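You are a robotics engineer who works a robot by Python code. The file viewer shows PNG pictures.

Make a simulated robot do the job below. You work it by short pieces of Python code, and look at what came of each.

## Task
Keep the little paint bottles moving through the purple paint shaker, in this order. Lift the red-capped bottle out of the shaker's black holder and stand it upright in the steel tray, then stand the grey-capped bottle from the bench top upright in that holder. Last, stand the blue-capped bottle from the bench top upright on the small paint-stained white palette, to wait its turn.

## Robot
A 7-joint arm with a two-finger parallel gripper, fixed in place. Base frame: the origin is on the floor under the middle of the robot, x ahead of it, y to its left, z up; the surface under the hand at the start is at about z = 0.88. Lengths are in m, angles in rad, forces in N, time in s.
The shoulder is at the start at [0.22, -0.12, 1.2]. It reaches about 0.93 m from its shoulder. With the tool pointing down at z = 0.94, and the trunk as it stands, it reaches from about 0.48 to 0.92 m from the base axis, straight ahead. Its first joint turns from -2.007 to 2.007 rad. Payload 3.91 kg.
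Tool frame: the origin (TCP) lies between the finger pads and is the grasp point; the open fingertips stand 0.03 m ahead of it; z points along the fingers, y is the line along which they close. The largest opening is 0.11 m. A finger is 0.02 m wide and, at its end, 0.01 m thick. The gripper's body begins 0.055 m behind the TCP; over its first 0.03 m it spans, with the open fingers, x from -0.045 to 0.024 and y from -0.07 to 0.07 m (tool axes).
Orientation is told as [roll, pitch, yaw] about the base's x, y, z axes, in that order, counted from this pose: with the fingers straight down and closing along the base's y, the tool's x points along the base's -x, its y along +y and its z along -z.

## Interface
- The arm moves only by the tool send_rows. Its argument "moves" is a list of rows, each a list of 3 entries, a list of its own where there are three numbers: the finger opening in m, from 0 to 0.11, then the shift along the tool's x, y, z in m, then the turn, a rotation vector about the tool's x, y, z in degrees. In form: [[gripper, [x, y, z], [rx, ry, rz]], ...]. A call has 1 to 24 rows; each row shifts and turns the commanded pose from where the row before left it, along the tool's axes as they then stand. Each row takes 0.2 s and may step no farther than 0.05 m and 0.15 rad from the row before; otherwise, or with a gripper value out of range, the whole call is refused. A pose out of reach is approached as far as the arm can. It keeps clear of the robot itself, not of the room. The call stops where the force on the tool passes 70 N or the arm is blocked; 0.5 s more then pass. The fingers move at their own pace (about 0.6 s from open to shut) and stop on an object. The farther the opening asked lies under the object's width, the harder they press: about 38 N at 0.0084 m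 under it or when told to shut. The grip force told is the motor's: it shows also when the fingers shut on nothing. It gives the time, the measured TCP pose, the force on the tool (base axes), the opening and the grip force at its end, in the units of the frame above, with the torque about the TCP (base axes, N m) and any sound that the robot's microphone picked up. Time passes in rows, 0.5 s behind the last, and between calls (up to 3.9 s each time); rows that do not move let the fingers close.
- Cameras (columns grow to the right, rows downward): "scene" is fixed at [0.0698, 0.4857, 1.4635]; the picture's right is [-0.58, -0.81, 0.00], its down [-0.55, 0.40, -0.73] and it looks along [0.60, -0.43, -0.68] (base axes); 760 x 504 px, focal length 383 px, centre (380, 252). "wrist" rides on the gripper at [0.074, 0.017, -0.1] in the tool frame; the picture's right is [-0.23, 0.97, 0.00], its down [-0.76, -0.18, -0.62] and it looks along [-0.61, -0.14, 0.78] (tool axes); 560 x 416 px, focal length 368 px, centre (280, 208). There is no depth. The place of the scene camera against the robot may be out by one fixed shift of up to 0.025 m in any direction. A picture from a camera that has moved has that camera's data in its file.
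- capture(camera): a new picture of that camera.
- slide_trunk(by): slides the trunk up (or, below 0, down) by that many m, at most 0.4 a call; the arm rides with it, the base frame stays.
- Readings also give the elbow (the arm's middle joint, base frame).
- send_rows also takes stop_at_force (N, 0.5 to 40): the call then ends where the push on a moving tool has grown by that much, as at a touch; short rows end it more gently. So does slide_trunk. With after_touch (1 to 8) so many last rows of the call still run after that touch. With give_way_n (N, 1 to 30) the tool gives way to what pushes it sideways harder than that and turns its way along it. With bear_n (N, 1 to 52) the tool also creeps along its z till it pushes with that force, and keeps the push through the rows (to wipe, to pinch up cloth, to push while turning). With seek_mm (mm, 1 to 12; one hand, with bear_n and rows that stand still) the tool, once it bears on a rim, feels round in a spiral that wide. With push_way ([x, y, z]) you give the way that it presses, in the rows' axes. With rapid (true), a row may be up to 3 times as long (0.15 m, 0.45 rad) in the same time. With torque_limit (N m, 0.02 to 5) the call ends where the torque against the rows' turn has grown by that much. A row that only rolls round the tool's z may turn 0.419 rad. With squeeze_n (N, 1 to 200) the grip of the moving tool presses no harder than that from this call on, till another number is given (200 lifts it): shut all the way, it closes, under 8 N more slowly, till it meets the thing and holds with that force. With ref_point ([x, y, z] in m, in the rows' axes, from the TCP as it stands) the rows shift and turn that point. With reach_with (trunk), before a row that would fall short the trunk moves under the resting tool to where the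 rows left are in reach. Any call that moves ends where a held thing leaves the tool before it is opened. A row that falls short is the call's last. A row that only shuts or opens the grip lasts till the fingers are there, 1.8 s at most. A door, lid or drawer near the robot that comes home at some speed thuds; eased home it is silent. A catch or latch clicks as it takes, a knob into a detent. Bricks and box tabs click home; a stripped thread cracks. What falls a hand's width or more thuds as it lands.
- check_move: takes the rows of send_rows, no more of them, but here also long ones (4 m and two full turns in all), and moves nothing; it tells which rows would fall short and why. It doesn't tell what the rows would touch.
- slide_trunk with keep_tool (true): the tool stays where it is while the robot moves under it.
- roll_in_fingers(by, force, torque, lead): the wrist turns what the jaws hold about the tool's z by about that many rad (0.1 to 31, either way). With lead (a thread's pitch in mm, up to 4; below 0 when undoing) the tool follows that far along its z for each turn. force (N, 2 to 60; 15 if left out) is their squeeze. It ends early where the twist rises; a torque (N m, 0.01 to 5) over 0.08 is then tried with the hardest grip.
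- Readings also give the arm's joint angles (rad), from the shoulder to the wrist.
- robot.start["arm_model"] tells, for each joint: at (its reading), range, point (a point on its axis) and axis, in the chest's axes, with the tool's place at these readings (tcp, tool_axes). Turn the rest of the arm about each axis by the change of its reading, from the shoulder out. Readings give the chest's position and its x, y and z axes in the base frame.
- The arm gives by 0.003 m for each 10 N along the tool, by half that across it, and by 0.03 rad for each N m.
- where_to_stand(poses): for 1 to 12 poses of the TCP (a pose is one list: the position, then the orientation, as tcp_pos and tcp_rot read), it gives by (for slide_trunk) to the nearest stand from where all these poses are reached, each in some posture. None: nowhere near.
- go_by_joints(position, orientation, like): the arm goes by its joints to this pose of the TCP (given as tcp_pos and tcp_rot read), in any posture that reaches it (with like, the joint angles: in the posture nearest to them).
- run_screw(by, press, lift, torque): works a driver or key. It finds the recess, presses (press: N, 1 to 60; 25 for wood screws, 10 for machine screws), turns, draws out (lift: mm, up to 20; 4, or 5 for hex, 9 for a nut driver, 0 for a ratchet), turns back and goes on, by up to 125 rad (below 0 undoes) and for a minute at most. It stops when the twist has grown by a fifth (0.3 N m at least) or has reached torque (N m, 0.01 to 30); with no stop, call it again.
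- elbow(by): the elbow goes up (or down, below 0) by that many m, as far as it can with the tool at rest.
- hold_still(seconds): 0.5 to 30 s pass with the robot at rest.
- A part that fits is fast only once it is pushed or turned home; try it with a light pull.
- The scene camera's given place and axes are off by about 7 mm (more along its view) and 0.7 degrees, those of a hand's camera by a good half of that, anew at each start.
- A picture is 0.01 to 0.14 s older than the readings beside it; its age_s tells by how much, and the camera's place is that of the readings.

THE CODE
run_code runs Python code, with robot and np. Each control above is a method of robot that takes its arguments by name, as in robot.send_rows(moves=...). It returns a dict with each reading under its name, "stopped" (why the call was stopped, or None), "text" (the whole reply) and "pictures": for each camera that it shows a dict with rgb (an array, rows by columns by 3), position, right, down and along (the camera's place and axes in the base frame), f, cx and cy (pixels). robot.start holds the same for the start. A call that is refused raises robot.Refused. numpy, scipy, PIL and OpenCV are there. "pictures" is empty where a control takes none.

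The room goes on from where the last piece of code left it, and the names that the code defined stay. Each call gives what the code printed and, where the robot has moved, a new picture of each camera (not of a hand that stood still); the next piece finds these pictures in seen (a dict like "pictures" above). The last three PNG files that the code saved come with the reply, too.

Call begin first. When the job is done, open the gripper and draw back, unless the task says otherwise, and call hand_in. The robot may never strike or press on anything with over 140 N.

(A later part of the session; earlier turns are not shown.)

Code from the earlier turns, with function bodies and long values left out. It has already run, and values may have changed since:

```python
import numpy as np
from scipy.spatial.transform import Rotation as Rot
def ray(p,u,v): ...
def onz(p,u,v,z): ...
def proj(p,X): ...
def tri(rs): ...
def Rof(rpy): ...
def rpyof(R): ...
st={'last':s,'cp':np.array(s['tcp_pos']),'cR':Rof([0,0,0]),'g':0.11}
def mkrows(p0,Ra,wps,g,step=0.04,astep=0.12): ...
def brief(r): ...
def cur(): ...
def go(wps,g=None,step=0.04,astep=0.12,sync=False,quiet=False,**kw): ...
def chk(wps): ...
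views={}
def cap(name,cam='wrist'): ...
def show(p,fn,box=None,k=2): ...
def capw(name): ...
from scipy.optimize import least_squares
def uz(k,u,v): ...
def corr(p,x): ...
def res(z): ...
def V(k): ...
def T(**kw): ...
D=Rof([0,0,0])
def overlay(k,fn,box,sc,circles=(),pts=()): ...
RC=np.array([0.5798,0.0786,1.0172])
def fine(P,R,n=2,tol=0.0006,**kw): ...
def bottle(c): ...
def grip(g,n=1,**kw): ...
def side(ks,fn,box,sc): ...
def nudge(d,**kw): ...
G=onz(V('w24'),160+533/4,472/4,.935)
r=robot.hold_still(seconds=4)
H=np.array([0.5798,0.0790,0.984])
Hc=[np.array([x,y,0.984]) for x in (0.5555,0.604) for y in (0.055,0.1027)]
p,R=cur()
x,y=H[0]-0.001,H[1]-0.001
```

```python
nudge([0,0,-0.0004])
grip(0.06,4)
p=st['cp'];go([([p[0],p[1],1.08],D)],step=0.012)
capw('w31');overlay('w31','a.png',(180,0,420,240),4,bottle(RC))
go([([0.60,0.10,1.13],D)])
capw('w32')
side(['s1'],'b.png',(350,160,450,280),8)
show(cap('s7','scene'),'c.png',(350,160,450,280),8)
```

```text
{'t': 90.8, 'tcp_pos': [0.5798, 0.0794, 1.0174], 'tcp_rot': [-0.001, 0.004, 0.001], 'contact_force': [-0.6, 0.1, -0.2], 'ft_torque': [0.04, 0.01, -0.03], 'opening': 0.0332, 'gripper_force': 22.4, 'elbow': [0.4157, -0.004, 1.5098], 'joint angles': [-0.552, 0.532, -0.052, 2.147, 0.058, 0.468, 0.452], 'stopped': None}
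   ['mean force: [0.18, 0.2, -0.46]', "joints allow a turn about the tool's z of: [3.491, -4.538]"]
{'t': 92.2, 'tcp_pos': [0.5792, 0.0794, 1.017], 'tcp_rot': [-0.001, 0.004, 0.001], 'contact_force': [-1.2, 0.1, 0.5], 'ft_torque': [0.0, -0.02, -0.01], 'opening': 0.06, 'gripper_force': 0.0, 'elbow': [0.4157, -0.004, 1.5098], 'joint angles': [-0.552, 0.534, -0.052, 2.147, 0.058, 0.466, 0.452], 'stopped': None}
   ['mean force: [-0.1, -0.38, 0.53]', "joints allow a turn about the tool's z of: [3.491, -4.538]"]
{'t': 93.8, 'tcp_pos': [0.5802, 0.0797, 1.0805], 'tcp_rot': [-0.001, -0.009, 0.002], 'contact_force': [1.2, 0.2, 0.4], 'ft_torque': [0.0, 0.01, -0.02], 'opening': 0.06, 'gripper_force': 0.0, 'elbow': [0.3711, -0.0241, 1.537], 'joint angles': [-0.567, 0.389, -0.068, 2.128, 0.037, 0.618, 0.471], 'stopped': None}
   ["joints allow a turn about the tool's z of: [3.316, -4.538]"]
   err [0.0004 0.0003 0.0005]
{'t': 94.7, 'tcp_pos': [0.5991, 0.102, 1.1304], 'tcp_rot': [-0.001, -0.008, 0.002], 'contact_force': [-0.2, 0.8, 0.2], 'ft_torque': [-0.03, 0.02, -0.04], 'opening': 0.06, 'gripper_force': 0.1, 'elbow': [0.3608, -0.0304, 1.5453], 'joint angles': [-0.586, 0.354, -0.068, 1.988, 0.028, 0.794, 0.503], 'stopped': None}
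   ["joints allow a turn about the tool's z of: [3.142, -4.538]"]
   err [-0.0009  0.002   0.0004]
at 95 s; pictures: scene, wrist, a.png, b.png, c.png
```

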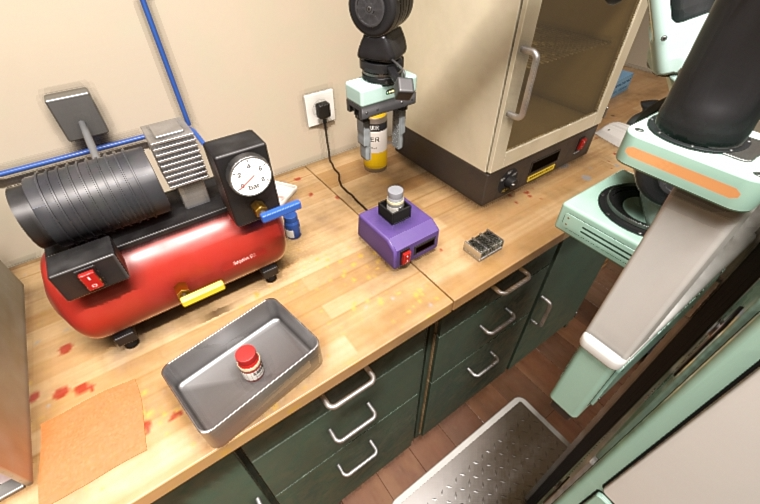

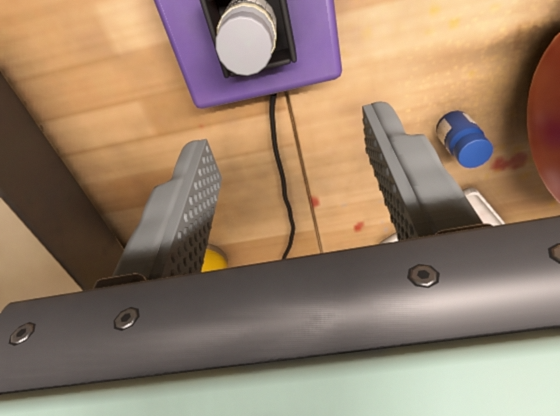

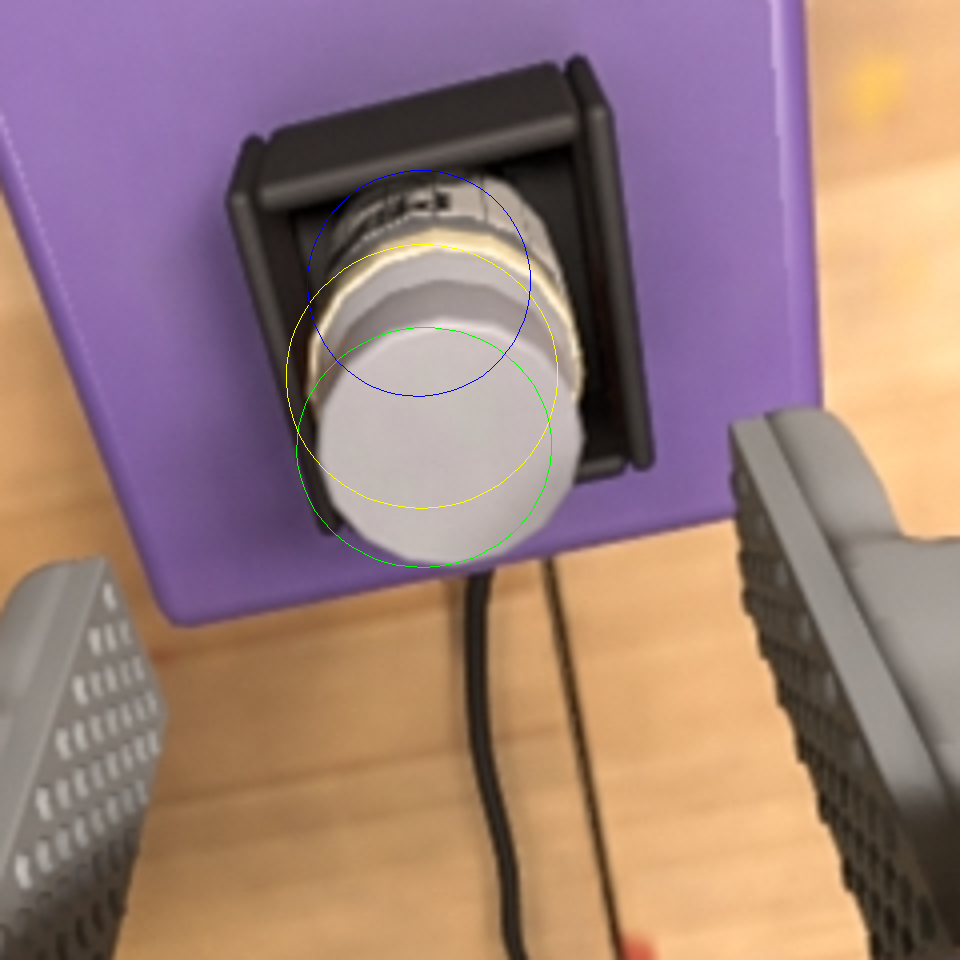

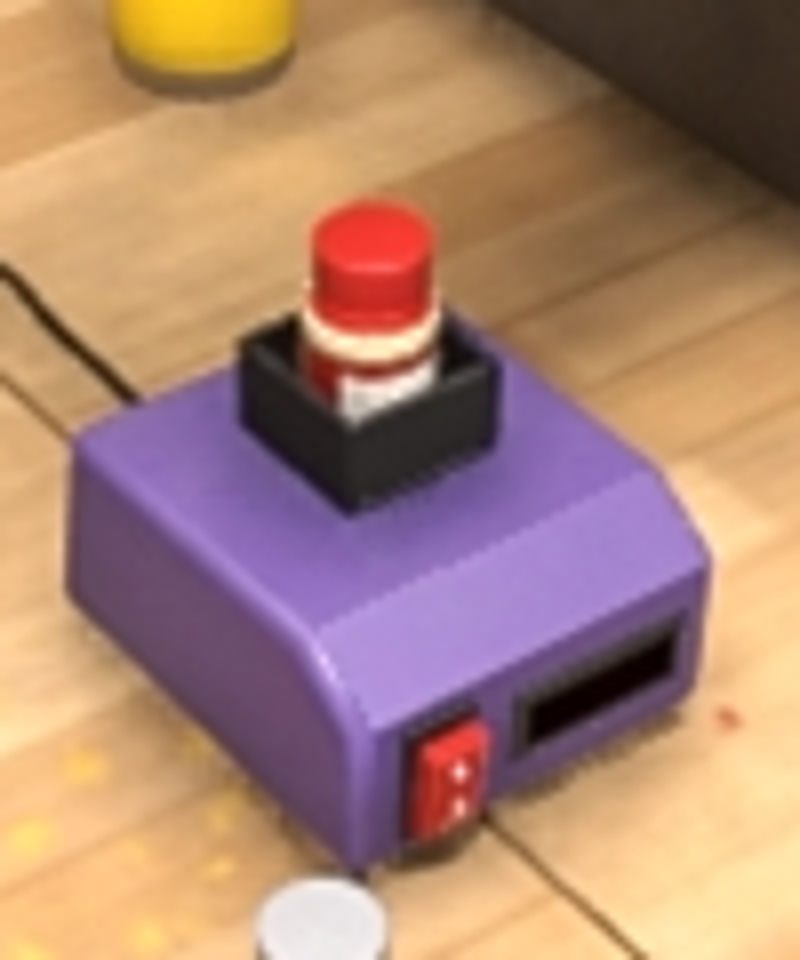

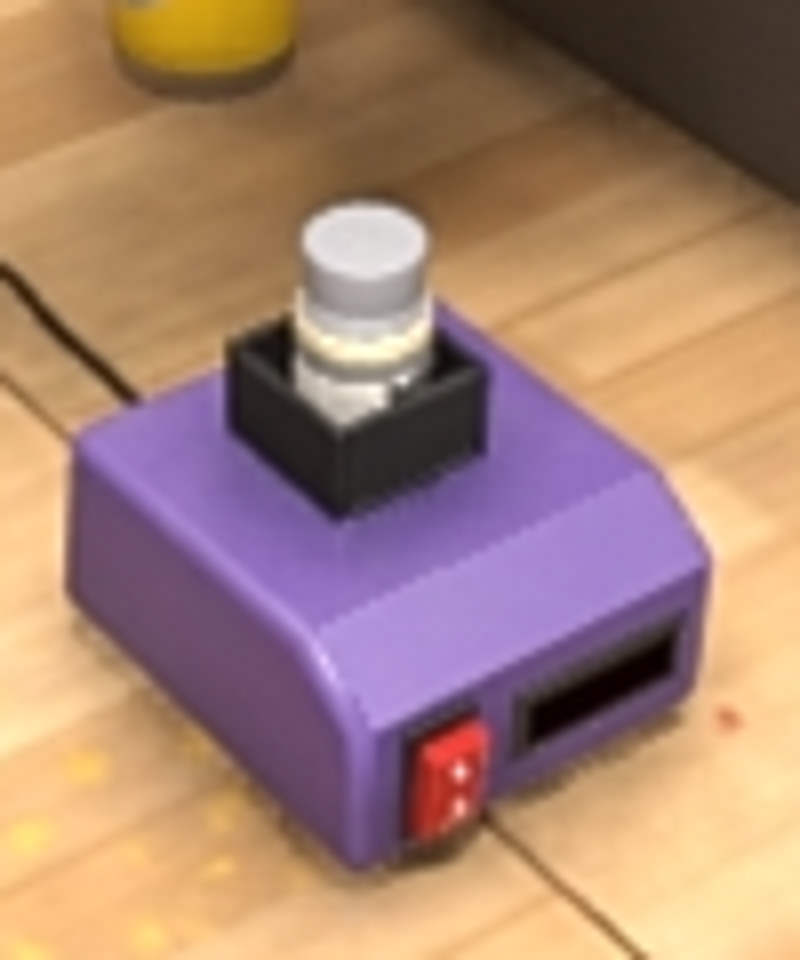

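```python
ks=[]
for i in range(3):
    r=robot.hold_still(seconds=0.7);print(r['text'].split('\n')[-1]);capw(f'wq{i}');ks.append(f'wq{i}')
side(['w32']+ks,'a.png',(190,0,310,110),3.2)
print(T(w31=(180+450/4,440/4),w32=(245,46)))
m=robot.start['arm_model']
def fk(q,trunk=0):
    # returns joint points, tcp, R in base frame
    Rr=np.eye(3);t=np.zeros(3);pts=[]
    for i in range(7):
        P=Rr@np.array(m['point'][i])+t;a=Rr@np.array(m['axis'][i]);a/=np.linalg.norm(a);pts.append(P)
        Q=Rot.from_rotvec(a*(q[i]-m['at'][i])).as_matrix()
        Rr=Q@Rr;t=Q@(t-P)+P
    c=np.array([0.2219,0,1.1992+trunk])
    return np.array(pts)+c,Rr@np.array(m['tcp'])+t+c,Rr@np.array(m['tool_axes']).T
print(fk(st['last']['joint angles']))
for yaw in (0,0.5):
  for pit in (-0.3,-0.45,-0.6,-0.8):
    print(yaw,pit,[robot.where_to_stand(poses=[[x,y,0.92,0,pit,yaw]])['text'] for x,y in [(0.86,0.24),(0.885,0.24)]])
```

```text
chest axes: [[1.0, 0.0, -0.0009], [0.0, 1.0, 0.0002], [0.0009, -0.0002, 1.0]]
chest axes: [[1.0, 0.0, -0.0009], [0.0, 1.0, 0.0002], [0.0009, -0.0002, 1.0]]
chest axes: [[1.0, 0.0, -0.0009], [0.0, 1.0, 0.0002], [0.0009, -0.0002, 1.0]]
(array([0.5776, 0.0819, 1.0201]), [0.0002, 0.0002])
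(array([[ 0.221 , -0.1203,  1.0996],
       [ 0.2209, -0.1203,  1.1996],
       [ 0.2539, -0.0984,  1.307 ],
       [ 0.362 , -0.0297,  1.5445],
       [ 0.4528,  0.0212,  1.4965],
       [ 0.598 ,  0.1004,  1.3364],
       [ 0.5985,  0.1005,  1.2664]]), array([0.5996, 0.1005, 1.1314]), array([[-1.    ,  0.0002,  0.0082],
       [ 0.0002,  1.    ,  0.0005],
       [-0.0082,  0.0005, -1.    ]]))
0 -0.3 ['by: 0.0', 'by: None']
0 -0.45 ['by: -0.1', 'by: -0.1']
0 -0.6 ['by: -0.1', 'by: -0.1']
0 -0.8 ['by: -0.1', 'by: -0.1']
0.5 -0.3 ['by: 0.0', 'by: None']
0.5 -0.45 ['by: -0.1', 'by: -0.1']
0.5 -0.6 ['by: -0.1', 'by: -0.1']
0.5 -0.8 ['by: -0.1', 'by: -0.1']
at 97 s; pictures: scene, wrist, a.png
```

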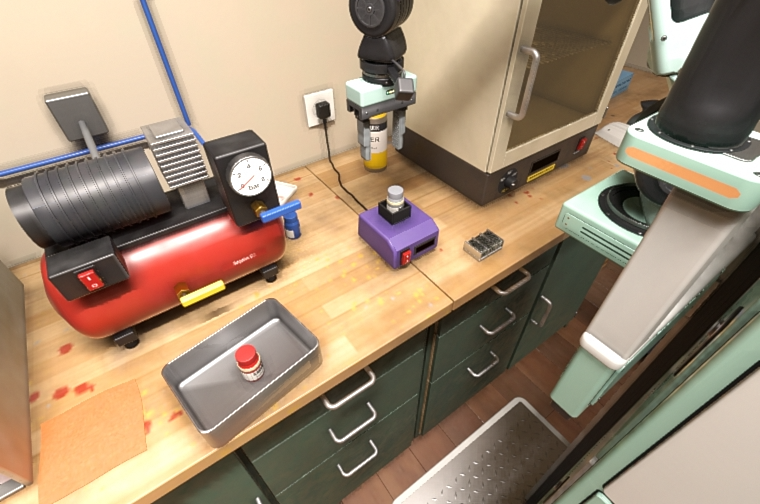

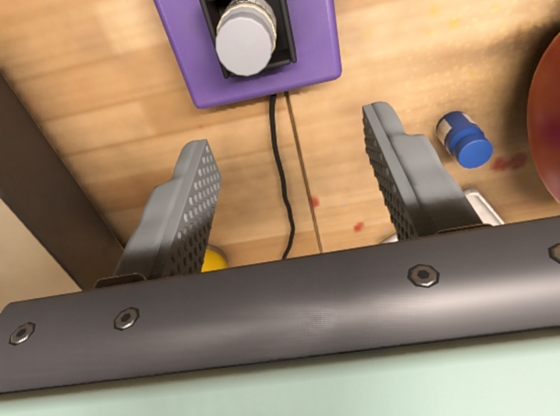

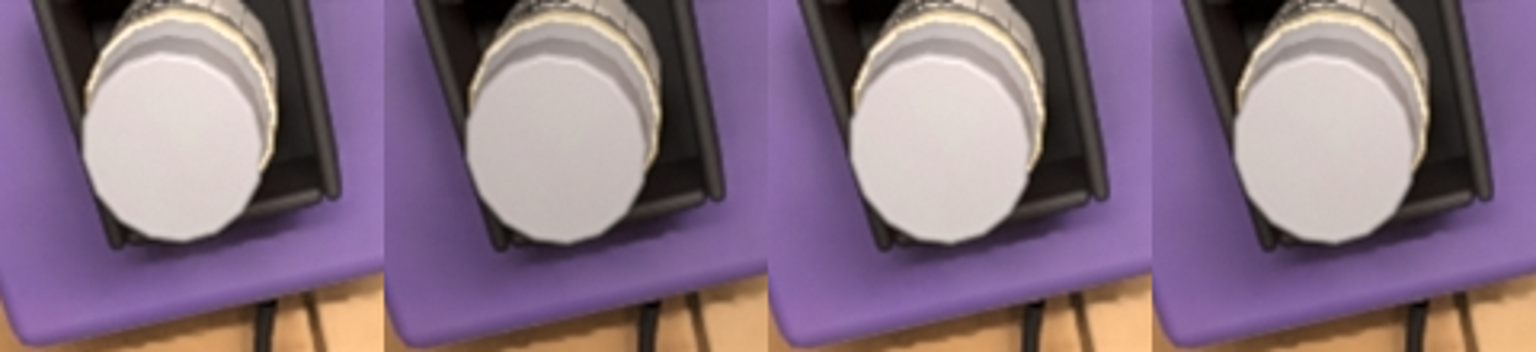

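```python
sil={'w2':[(481,5),(480,40),(483,75),(492,100),(510,115),(535,123),(558,124)],
'w32':[(559,35),(540,57),(530,85),(527,120),(532,155),(545,183),(559,203)],
'w4':[(559,82),(547,98),(541,125),(544,148)],
'w1':[(445,165),(449,185),(460,207),(475,223)],
'w9':[(206,271),(212,259),(222,253),(260,245),(480,210)],
'w14':[(368,243),(372,230),(385,221),(440,212)],
'w0':[(215,140),(260,125),(330,110),(490,79)]}
ts=np.linspace(0.1,0.8,700)
def tankf(P,z):
    xa,za,r,y0,h=z
    return (np.sqrt(((P[...,0]-xa)**2+(P[...,2]-za)**2)/r**2+(np.minimum(P[...,1]-y0,0)/h)**2)-1)*r
def rs(z):
    o=[]
    for k,l in sil.items():
        for uv in l:
            a,d=ray(V(k),*uv);o.append(tankf(a+ts[:,None]*d,z).min())
    return np.array(o)
so=least_squares(rs,[0.69,0.99,0.085,0.35,0.05],loss='soft_l1',f_scale=0.002);tank=so.x;print(tank,'end y',tank[3]-tank[4]);print(so.fun)
B,e=T(w1=(412,179),w2=(431,68),w32=(475,152.5),w13=(528.5,205.5));print(B,e)
YB=Rof([0,-0.5,1.4])
chk([([0.70,0.13,1.13],Rof([0,0,0.7])),([0.73,0.16,1.08],YB),([0.735,0.23,0.96],YB),([0.737,0.25,0.915],YB)])
```

```text
[0.7005 0.975  0.0847 0.3254 0.0373] end y 0.28806298314387563
[-0.0009 -0.0012  0.0043  0.0075  0.0031 -0.0007 -0.0002 -0.0008  0.0027
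  0.0019 -0.0002 -0.0002 -0.001   0.0002 -0.0014  0.0021  0.0003 -0.0049
 -0.0005  0.0003 -0.001  -0.001   0.0008  0.0023 -0.0004  0.0004 -0.0012
 -0.0035  0.0001 -0.0005 -0.0006 -0.0027  0.0021  0.0023 -0.0005]
[0.7363 0.2497 0.9333] [0.0005, 0.0003, 0.001, 0.0012]
every row is in reach
at 97 s; pictures: scene, wrist
```

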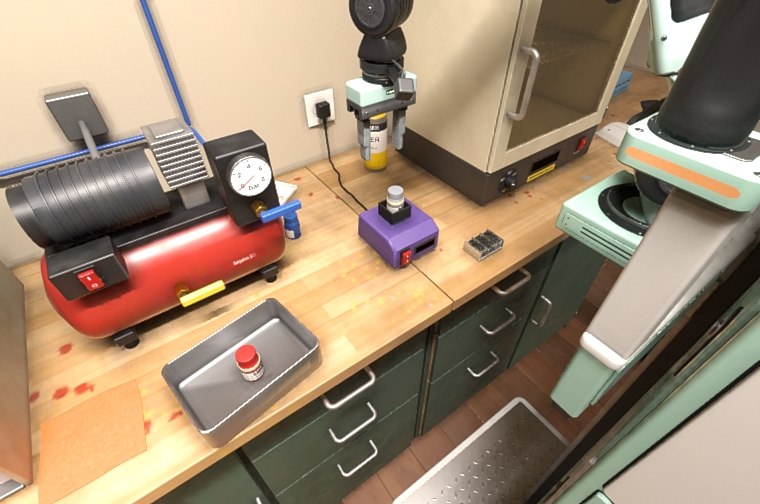

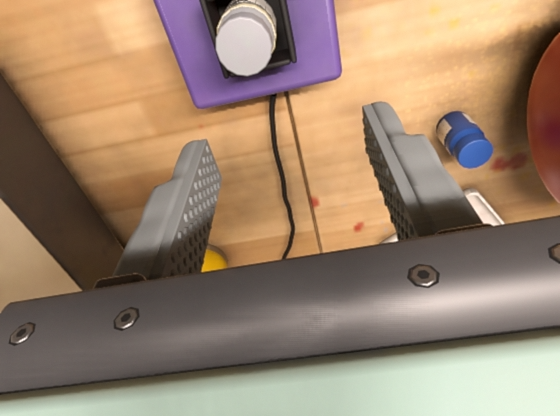

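```python
TILT=-0.55
YB=Rof([0,TILT,1.5]);YP=Rof([0,TILT,0.55])
def tcp_for(xy,R,zc=0.908): return np.array([xy[0],xy[1],zc])-0.012*R[:,2]
PB=tcp_for(B,YB);PC=np.array([0.895,0.245]);PP=tcp_for(PC,YP,0.911)
print(PB,PP)
path=[([0.70,0.13,1.13],Rof([0,0,0.7])),([0.736,0.16,1.06],YB),(PB-0.07*YB[:,2],YB),(PB,YB),(PB+[0,-0.02,0.03],YB),([0.80,0.19,0.95],YB),([0.86,0.20,0.95],Rof([0,TILT,0.9])),(PP+[0,0,0.03],YP),(PP,YP)]
chk(path)
def ik(P,R,q0,trunk=0):
    def f(q):
        _,p,Rr=fk(q,trunk);return np.r_[(p-P)*10,Rot.from_matrix(Rr.T@R).as_rotvec(),0.01*(q-q0)]
    s_=least_squares(f,q0,bounds=np.array(m['range']).T);return s_.x,np.abs(s_.fun[:6]).max()
q=np.array(st['last']['joint angles'])
for P,R in path:
    q,e=ik(np.array(P),R,q);pts,_,_=fk(q);print(q,round(e,4),pts[3],pts[5])
```

```text
[0.7359 0.2435 0.9182] [0.8897 0.2417 0.9212]
every row is in reach
[-0.4169  0.5838  0.0926  1.5991 -0.0622  0.9624 -0.1701] 0.0001 [ 0.4405 -0.0192  1.4973] [0.7   0.13  1.335]
[ 0.1914  0.883   0.7823  1.6827 -0.1372  0.5255 -1.0834] 0.0002 [ 0.5322 -0.1534  1.4212] [0.7284 0.0531 1.2348]
[ 0.0372  1.0384  0.6847  1.6183 -0.1736  0.3904 -1.0545] 0.0 [ 0.5652 -0.1091  1.3682] [0.7257 0.1001 1.1527]
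[-0.0714  1.174   0.6306  1.5037 -0.1904  0.3383 -1.0429] 0.0 [ 0.5821 -0.072   1.319 ] [0.7283 0.1366 1.093 ]
[-0.0143  1.1054  0.6564  1.5644 -0.1832  0.3635 -1.051 ] 0.0 [ 0.575  -0.0921  1.3442] [0.7283 0.1166 1.123 ]
[ 0.0408  1.1903  0.6821  1.3448 -0.1898  0.543  -1.1458] 0.0001 [ 0.5868 -0.1113  1.3142] [0.7924 0.0831 1.1248]
[-0.202   1.1233  0.3387  1.2777  0.0127  0.3018 -0.63  ] 0.0001 [ 0.5705 -0.0358  1.3327] [0.7934 0.116  1.1248]
[-0.4906  1.1793 -0.0068  1.0761  0.1137  0.3398 -0.1568] 0.0001 [0.5449 0.0525 1.3103] [0.7983 0.1857 1.126 ]
[-0.4887  1.237  -0.0027  1.0489  0.1141  0.3093 -0.1604] 0.0 [0.5503 0.0547 1.289 ] [0.7983 0.1857 1.096 ]
at 97 s; pictures: scene, wrist
```

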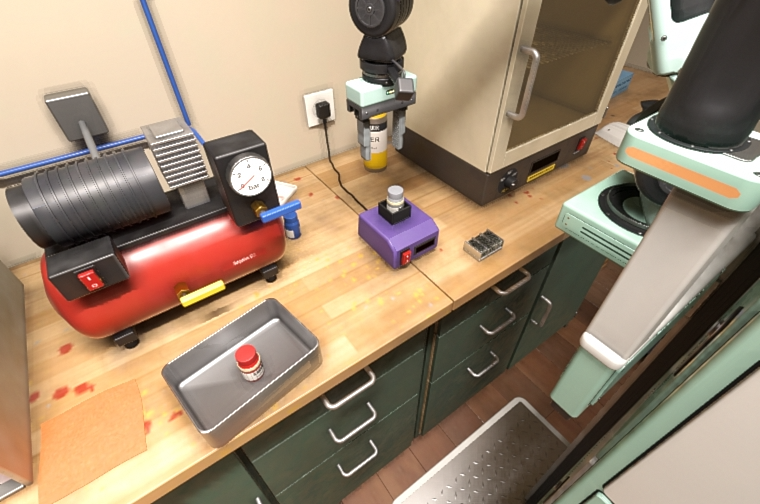

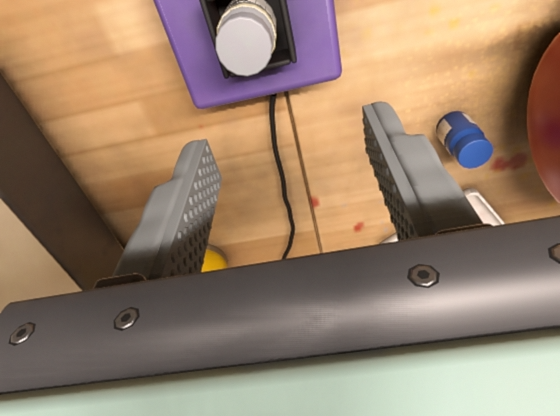

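```python
TILT=-0.52
YB=Rof([0,TILT,1.45]);YP=Rof([0,TILT,0.55])
PB=tcp_for(B,YB);PRE=PB-0.08*YB[:,2];print(PB,PRE)
go([([0.72,0.15,1.10],Rof([0,0,0.7]))],sync=True,step=0.03)
if st['last']['elbow'][1]>-0.07: go([([0.73,0.16,1.05],Rof([0,-0.15,1.45]))],step=0.03)
capw('w33')
```

```text
[0.7356 0.2438 0.9184] [0.7308 0.2043 0.9878]
{'t': 98.4, 'tcp_pos': [0.7217, 0.1482, 1.0984], 'tcp_rot': [0.01, 0.005, 0.694], 'contact_force': [0.7, 0.8, -0.9], 'ft_torque': [0.01, -0.02, -0.02], 'opening': 0.06, 'gripper_force': 0.1, 'elbow': [0.4653, -0.0048, 1.4715], 'joint angles': [-0.426, 0.689, 0.098, 1.504, -0.068, 0.956, -0.154], 'stopped': None}
   ["joints allow a turn about the tool's z of: [3.84, -3.491]"]
   err [ 0.0017 -0.0018 -0.0016]
{'t': 100.3, 'tcp_pos': [0.7305, 0.1584, 1.05], 'tcp_rot': [0.0, -0.149, 1.449], 'contact_force': [-0.3, 0.2, -0.6], 'ft_torque': [-0.02, 0.01, 0.02], 'opening': 0.06, 'gripper_force': 0.0, 'elbow': [0.5022, -0.0403, 1.4506], 'joint angles': [-0.227, 0.777, 0.347, 1.562, -0.169, 0.756, -0.86], 'stopped': None}
   ["joints allow a turn about the tool's z of: [4.712, -2.793]"]
   err [ 0.0005 -0.0016  0.    ]
at 100 s; pictures: scene, wrist
```

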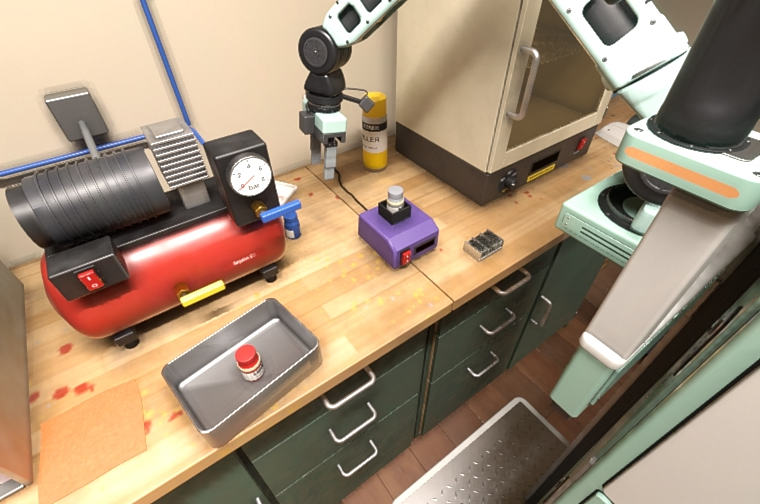

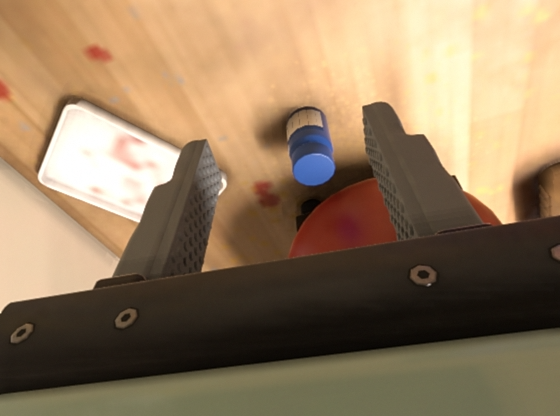

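```python
B,e=T(w1=(412,179),w2=(431,68),w32=(475,152.5),w13=(528.5,205.5),w33=(314,168.8));print(B,e)
sil['w33']=[(291,255),(298,232),(315,209),(340,191),(372,179),(490,210)]
so=least_squares(rs,tank,loss='soft_l1',f_scale=0.002);tank=so.x;print(tank,'end y',tank[3]-tank[4]);print(so.fun[-6:])
print('oven corner',T(w1=(96,107),w4=(49,69),w5=(69,139.5)), T(w1=(64,137),w5=(14,191)))
go([([0.731,0.185,1.015],Rof([0,-0.35,1.45]))],step=0.02,astep=0.06)
show(cap('s8','scene'),'a.png',(240,0,560,260),4)
```

```text
[0.736  0.2496 0.9338] [0.0006, 0.0003, 0.0011, 0.0011, 0.0006]
[0.7    0.9756 0.0847 0.3264 0.0392] end y 0.2871941669457208
[-0.0019 -0.0002  0.0002 -0.0005 -0.0011 -0.002 ]
oven corner (array([ 0.5496, -0.157 ,  0.895 ]), [0.0006, 0.0006, 0.0001]) (array([ 0.5453, -0.1546,  0.9886]), [0.0006, 0.0006])
{'t': 101.6, 'tcp_pos': [0.7313, 0.1825, 1.0141], 'tcp_rot': [0.004, -0.348, 1.449], 'contact_force': [-0.4, -0.2, -0.1], 'ft_torque': [-0.05, -0.01, -0.03], 'opening': 0.06, 'gripper_force': 0.0, 'elbow': [0.5244, -0.0651, 1.4216], 'joint angles': [-0.124, 0.86, 0.468, 1.611, -0.096, 0.548, -0.962], 'stopped': None}
   ["joints allow a turn about the tool's z of: [4.887, -2.793]"]
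   err [ 0.0003 -0.0025 -0.0009]
at 102 s; pictures: scene, wrist, a.png
```

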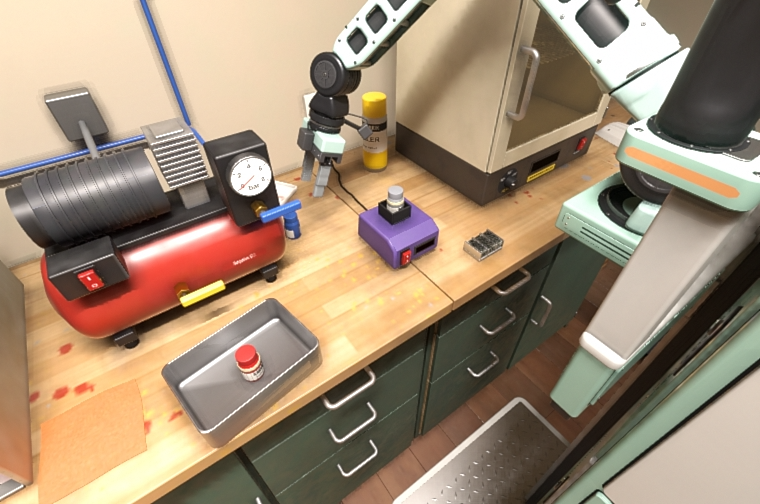

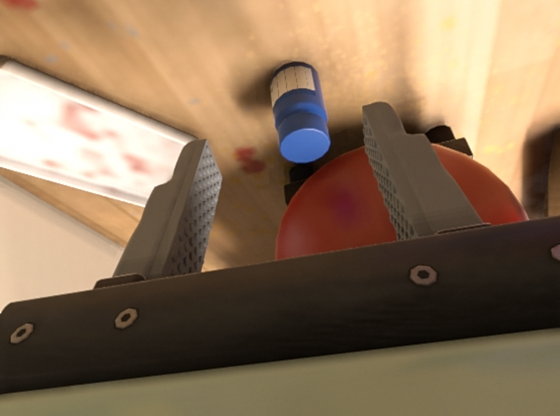

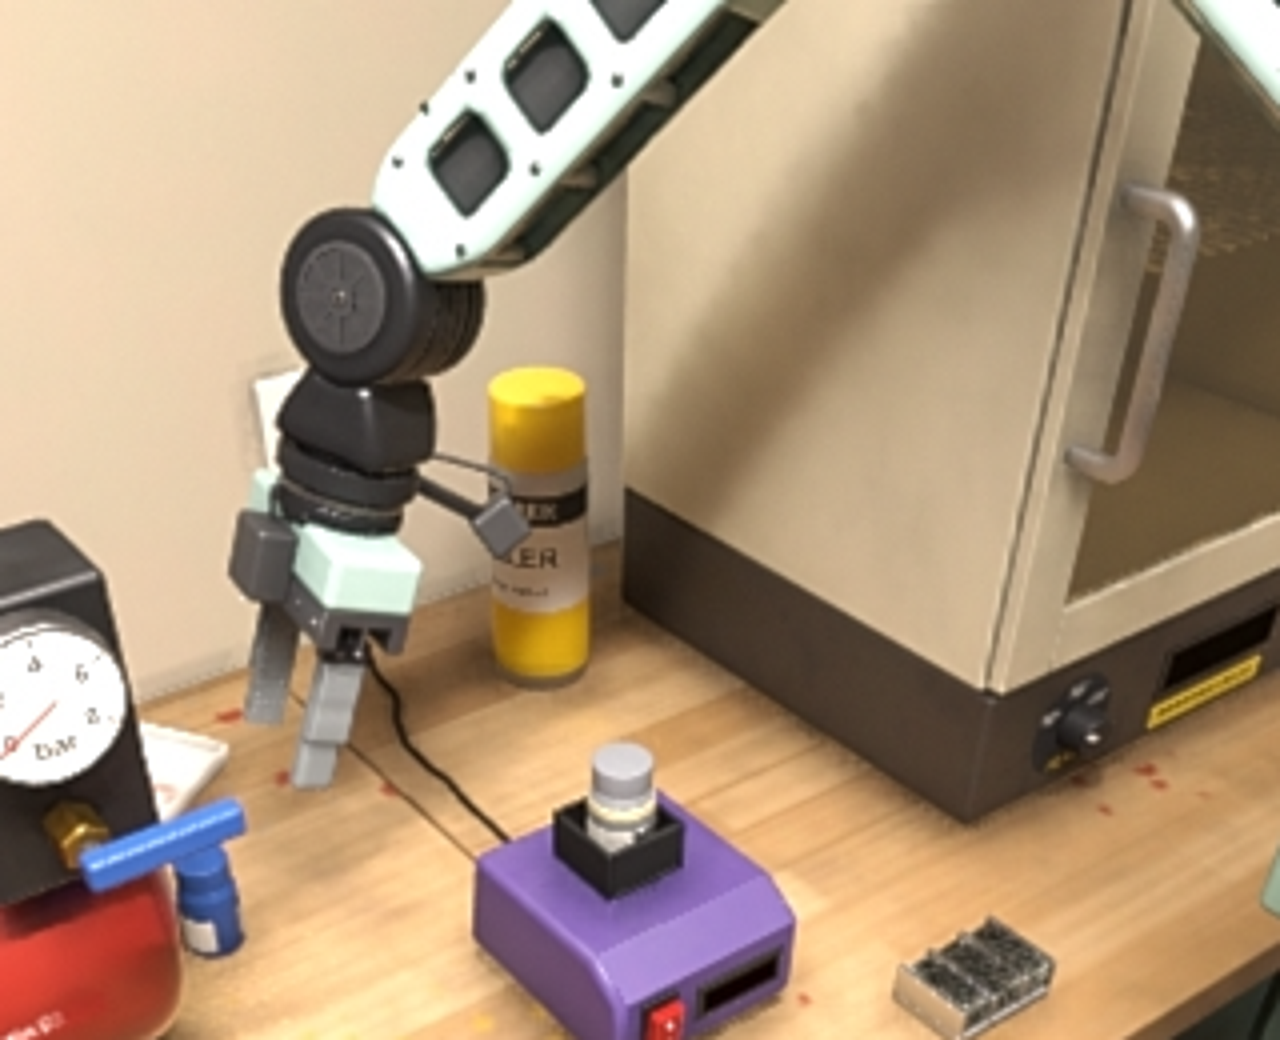

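```python
r=robot.elbow(by=0.02);st['last']=r;brief(r)
```

```text
{'t': 102.3, 'tcp_pos': [0.7308, 0.1844, 1.014], 'tcp_rot': [0.004, -0.348, 1.449], 'contact_force': [0.1, -0.1, 0.0], 'ft_torque': [0.0, 0.01, 0.01], 'opening': 0.06, 'gripper_force': 0.1, 'elbow': [0.5165, -0.0447, 1.4299], 'joint angles': [-0.199, 0.836, 0.353, 1.609, 0.075, 0.55, -1.093], 'stopped': None}
at 102 s; pictures: scene, wrist
```

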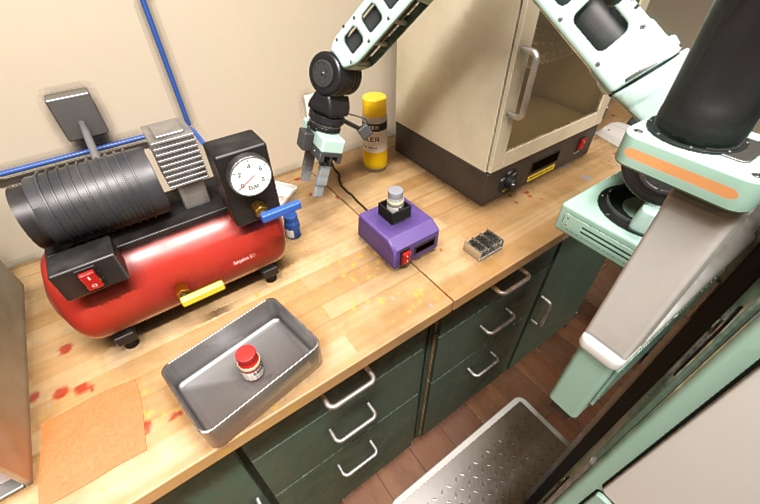

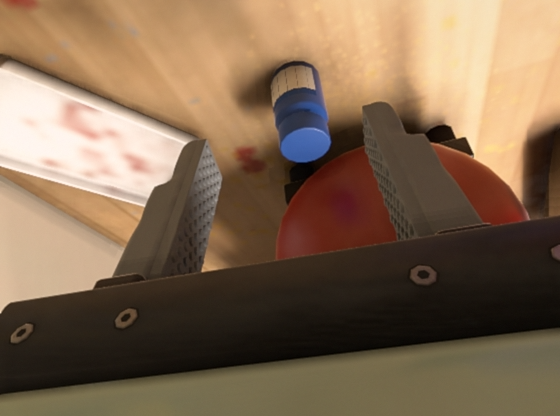

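```python
try:
    r=robot.elbow(by=0.05);st['last']=r;brief(r)
except robot.Refused as e: print(e)
YB=Rof([0,TILT,1.3])
PB=tcp_for(B,YB);PRE=PB-0.065*YB[:,2];print(PB,PRE)
go([([0.729,0.20,0.992],Rof([0,-0.43,1.35]))],step=0.02,astep=0.06,sync=True)
if st['last']['elbow'][1]>-0.055: go([(PRE,YB)],step=0.02,astep=0.06)
capw('w34')
def bb(c):
    c=np.array(c);return [(c,.013,'lime'),(c-[0,0,.018],.015,'yellow'),(c-[0,0,.056],.015,'red')]
overlay('w34','a.png',(160,0,440,240),4,bb(B))
```

```text
{'t': 103.1, 'tcp_pos': [0.7308, 0.1843, 1.0139], 'tcp_rot': [0.004, -0.348, 1.449], 'contact_force': [-0.7, 0.8, -0.3], 'ft_torque': [0.0, 0.0, 0.01], 'opening': 0.06, 'gripper_force': 0.1, 'elbow': [0.5061, -0.0214, 1.4315], 'joint angles': [-0.312, 0.815, 0.182, 1.609, 0.312, 0.567, -1.274], 'stopped': None}
   ['out of reach, approached as far as the arm can: row 1']
[0.7344 0.2439 0.9184] [0.7258 0.2128 0.9748]
{'t': 104.2, 'tcp_pos': [0.7295, 0.1983, 0.9932], 'tcp_rot': [0.001, -0.432, 1.347], 'contact_force': [-0.6, 0.0, -0.4], 'ft_torque': [0.0, 0.0, -0.01], 'opening': 0.06, 'gripper_force': 0.0, 'elbow': [0.5192, -0.0269, 1.4223], 'joint angles': [-0.271, 0.853, 0.255, 1.66, 0.393, 0.407, -1.276], 'stopped': None}
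   ["joints allow a turn about the tool's z of: [4.887, -2.967]"]
   err [ 0.0005 -0.0017  0.0012]
{'t': 105.1, 'tcp_pos': [0.7248, 0.2128, 0.9753], 'tcp_rot': [-0.001, -0.525, 1.295], 'contact_force': [1.5, 0.4, -0.4], 'ft_torque': [-0.02, 0.0, -0.05], 'opening': 0.06, 'gripper_force': 0.1, 'elbow': [0.5382, -0.045, 1.4081], 'joint angles': [-0.19, 0.906, 0.379, 1.705, 0.45, 0.258, -1.333], 'stopped': None}
   ["joints allow a turn about the tool's z of: [4.887, -2.967]"]
   err [-0.001   0.      0.0005]
at 105 s; pictures: scene, wrist, a.png
```

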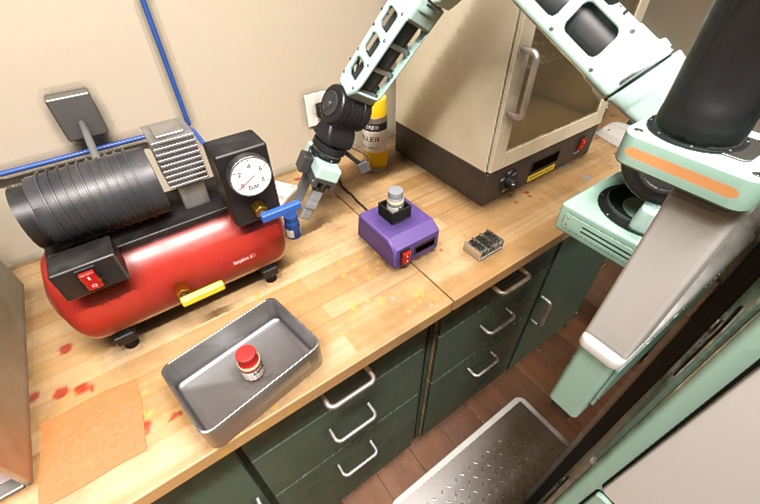

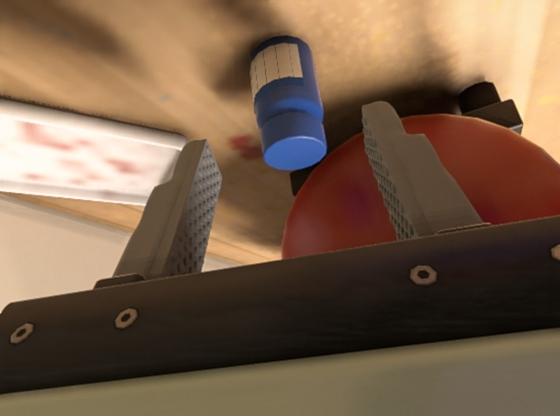

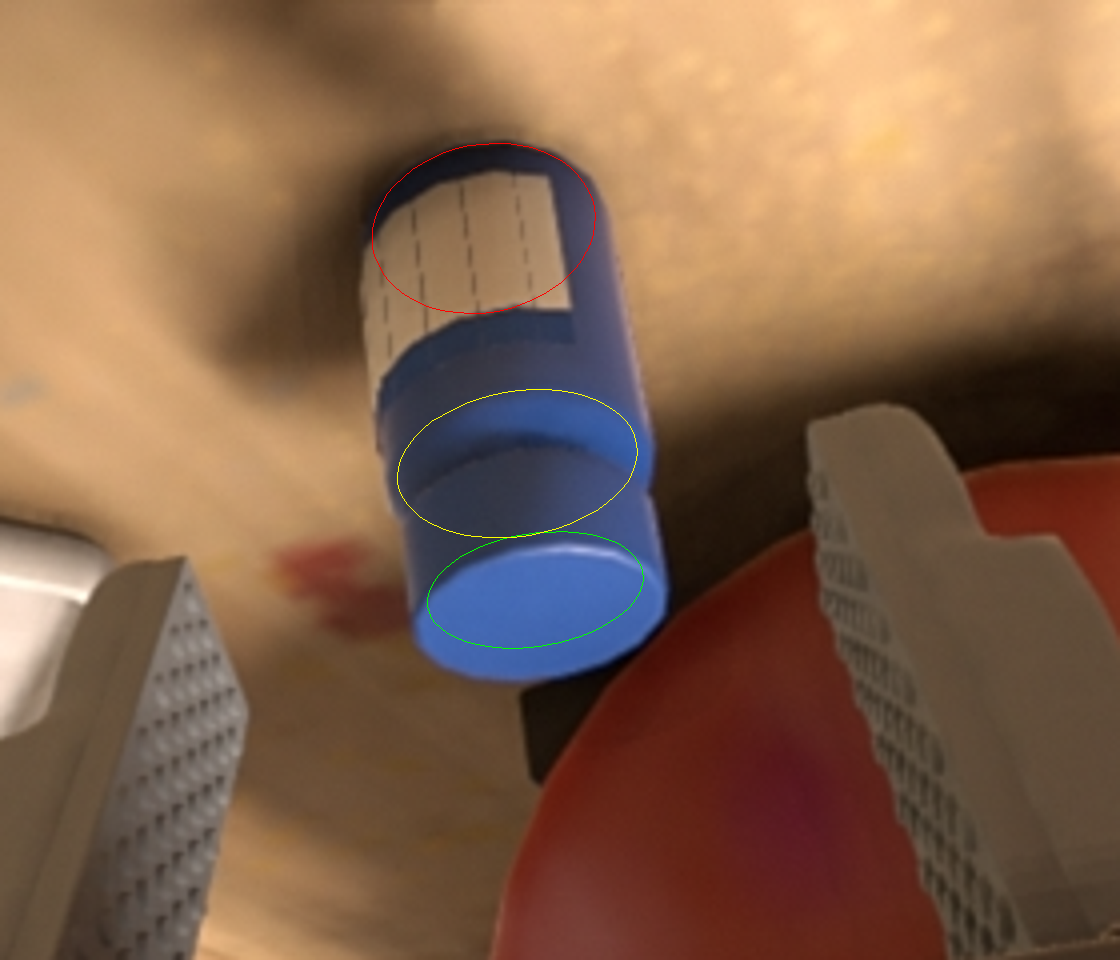

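```python
B,e=T(w32=(475,152.5),w13=(528.5,205.5),w33=(314,168.8),w34=(160+539/4,612/4));print(B,e)
PB=tcp_for(B,YB)
go([(PB-0.035*YB[:,2],YB)],step=0.01,stop_at_force=6)
if not st['last']['stopped'] and st['last']['elbow'][1]>-0.055:
    go([(PB,YB)],step=0.008,stop_at_force=6)
capw('w35');overlay('w35','a.png',(160,20,440,280),4,bottle([B[0],B[1],0.936]))
show(cap('s9','scene'),'b.png',(240,120,400,280),6)
p,R=cur();print('crossing in tool',R.T@(np.array([B[0],B[1],0.908])-p))
```

```text
[0.7353 0.2486 0.9358] [0.0016, 0.0006, 0.0007, 0.0011]
{'t': 106.7, 'tcp_pos': [0.7293, 0.2252, 0.9496], 'tcp_rot': [0.0, -0.521, 1.297], 'contact_force': [-0.4, 0.1, -0.5], 'ft_torque': [-0.02, 0.02, 0.02], 'opening': 0.06, 'gripper_force': 0.0, 'elbow': [0.5479, -0.0332, 1.3855], 'joint angles': [-0.216, 0.974, 0.372, 1.653, 0.442, 0.237, -1.328], 'stopped': None}
   ["joints allow a turn about the tool's z of: [4.887, -2.967]"]
   err [ 0.0003 -0.0009  0.0008]
{'t': 108.6, 'tcp_pos': [0.7342, 0.2431, 0.9211], 'tcp_rot': [-0.001, -0.524, 1.297], 'contact_force': [0.2, -0.1, 0.0], 'ft_torque': [0.0, 0.02, 0.0], 'opening': 0.06, 'gripper_force': 0.1, 'elbow': [0.5549, -0.0201, 1.3561], 'joint angles': [-0.253, 1.054, 0.363, 1.581, 0.433, 0.218, -1.319], 'stopped': None}
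   ["joints allow a turn about the tool's z of: [4.887, -2.967]"]
   err [0.0005 0.0002 0.0027]
crossing in tool [0.0017 0.0005 0.0142]
at 109 s; pictures: scene, wrist, a.png, b.png
```

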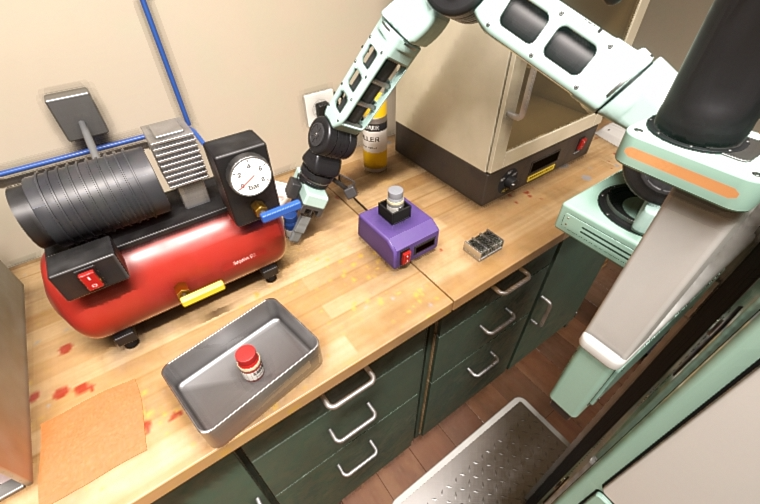

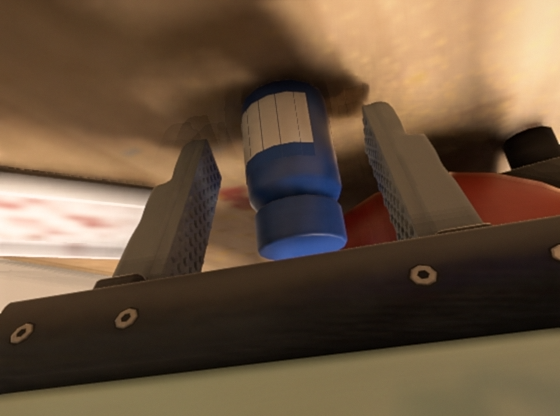

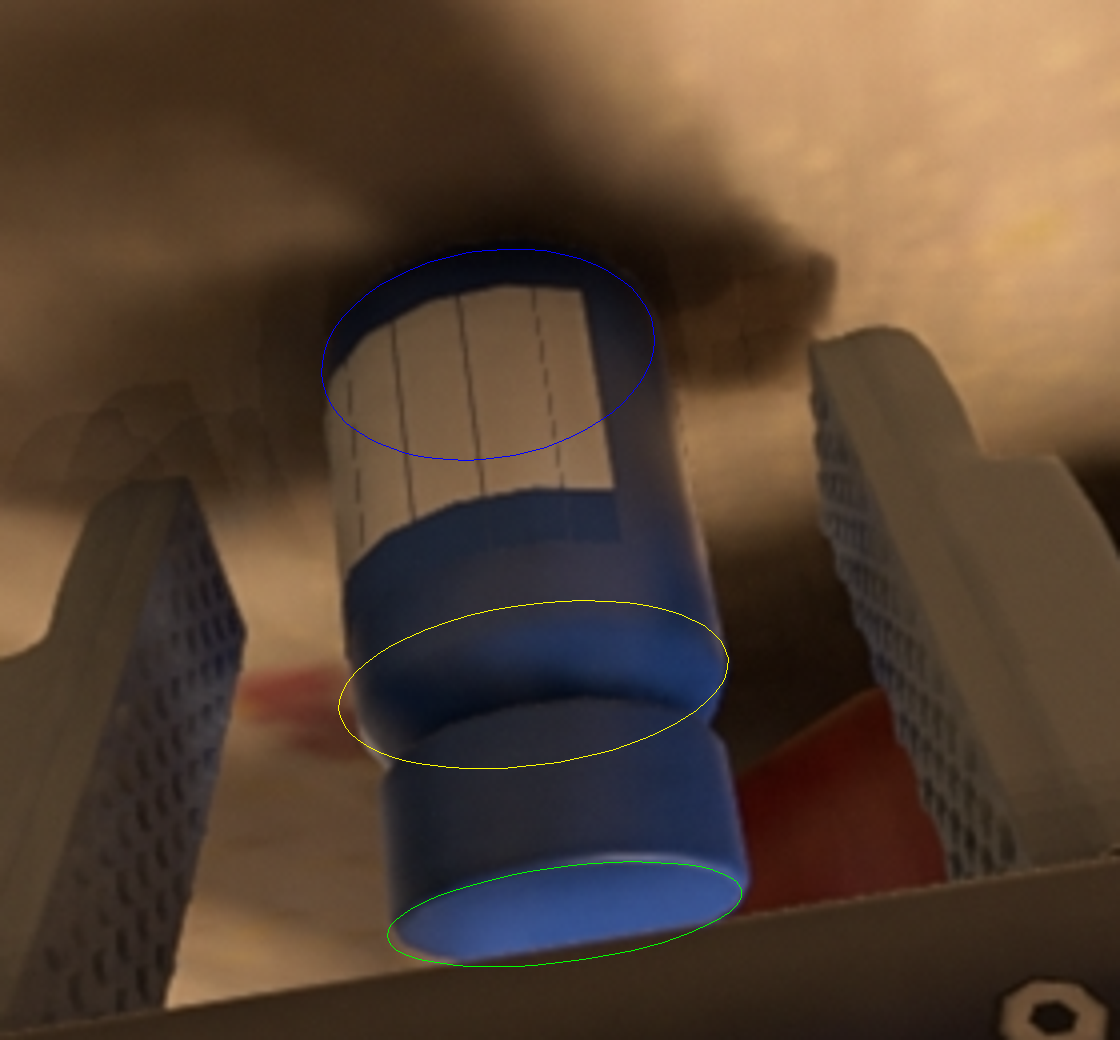

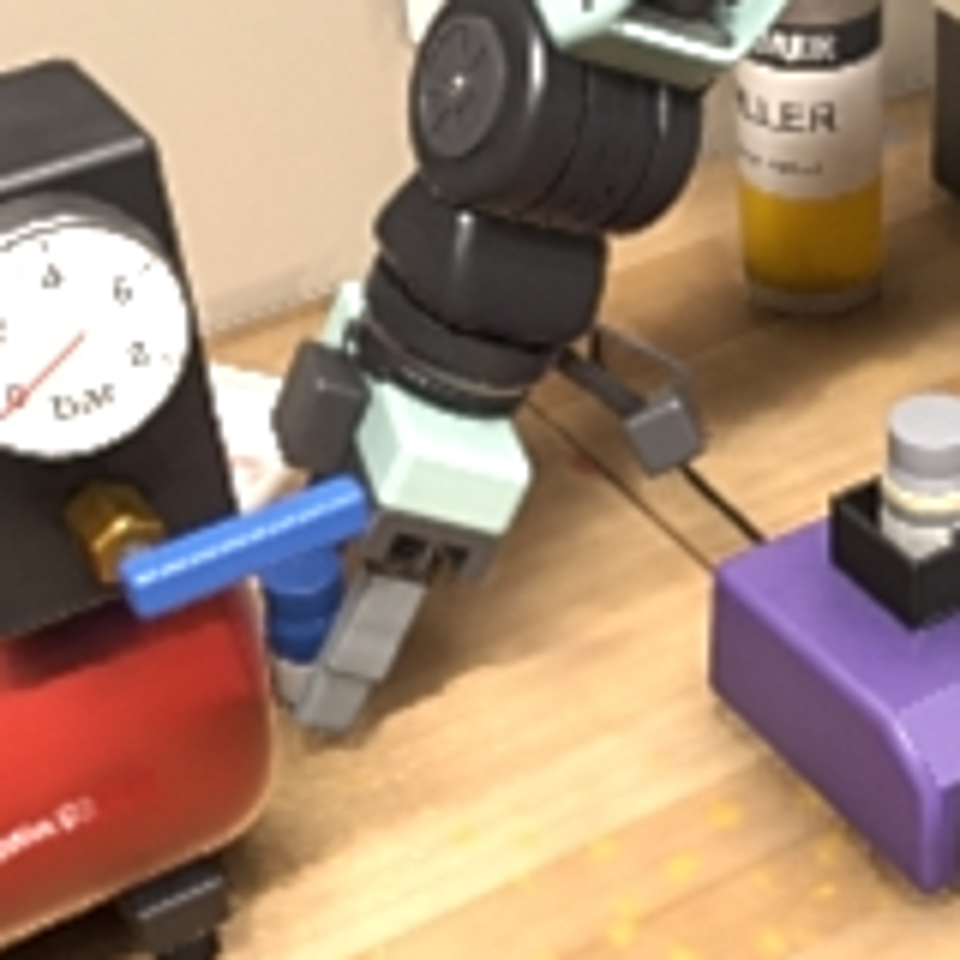

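```python
go([(PB+[0,0,-0.0015],YB)],quiet=True)
grip(0.0,3,squeeze_n=25)
capw('w36');GP,GR=cur()
p=st['cp'];go([(p+[0,-0.004,0.012],YB)],step=0.006)
capw('w37')
r=robot.hold_still(seconds=3);st['last']=r;brief(r)
capw('w38')
side(['w36','w37','w38'],'a.png',(210,60,380,280),3)
```

```text
{'t': 111.0, 'tcp_pos': [0.7344, 0.2431, 0.9167], 'tcp_rot': [0.006, -0.522, 1.294], 'contact_force': [-0.5, -0.1, -0.9], 'ft_torque': [-0.03, -0.01, -0.06], 'opening': 0.0325, 'gripper_force': 22.8, 'elbow': [0.5572, -0.0167, 1.3523], 'joint angles': [-0.255, 1.061, 0.361, 1.574, 0.431, 0.225, -1.316], 'stopped': None}
   ['mean force: [-0.24, -0.05, 0.19]', "joints allow a turn about the tool's z of: [4.887, -2.967]"]
{'t': 112.3, 'tcp_pos': [0.734, 0.2385, 0.9299], 'tcp_rot': [0.006, -0.522, 1.292], 'contact_force': [0.1, -0.5, -0.2], 'ft_torque': [0.03, -0.01, -0.05], 'opening': 0.0325, 'gripper_force': 22.4, 'elbow': [0.5521, -0.0216, 1.3626], 'joint angles': [-0.244, 1.03, 0.363, 1.593, 0.429, 0.237, -1.311], 'stopped': None}
   ["joints allow a turn about the tool's z of: [4.887, -2.967]"]
   err [ 0.0003 -0.0004  0.001 ]
{'t': 115.3, 'tcp_pos': [0.734, 0.2386, 0.9298], 'tcp_rot': [0.006, -0.522, 1.292], 'contact_force': [0.6, -0.1, -0.7], 'ft_torque': [0.0, -0.01, 0.02], 'opening': 0.0325, 'gripper_force': 22.7, 'elbow': [0.5521, -0.0216, 1.3626], 'joint angles': [-0.244, 1.031, 0.363, 1.593, 0.429, 0.239, -1.311], 'stopped': None}
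   ['mean force: [-0.11, -0.01, -0.54]']
at 115 s; pictures: scene, wrist, a.png
```

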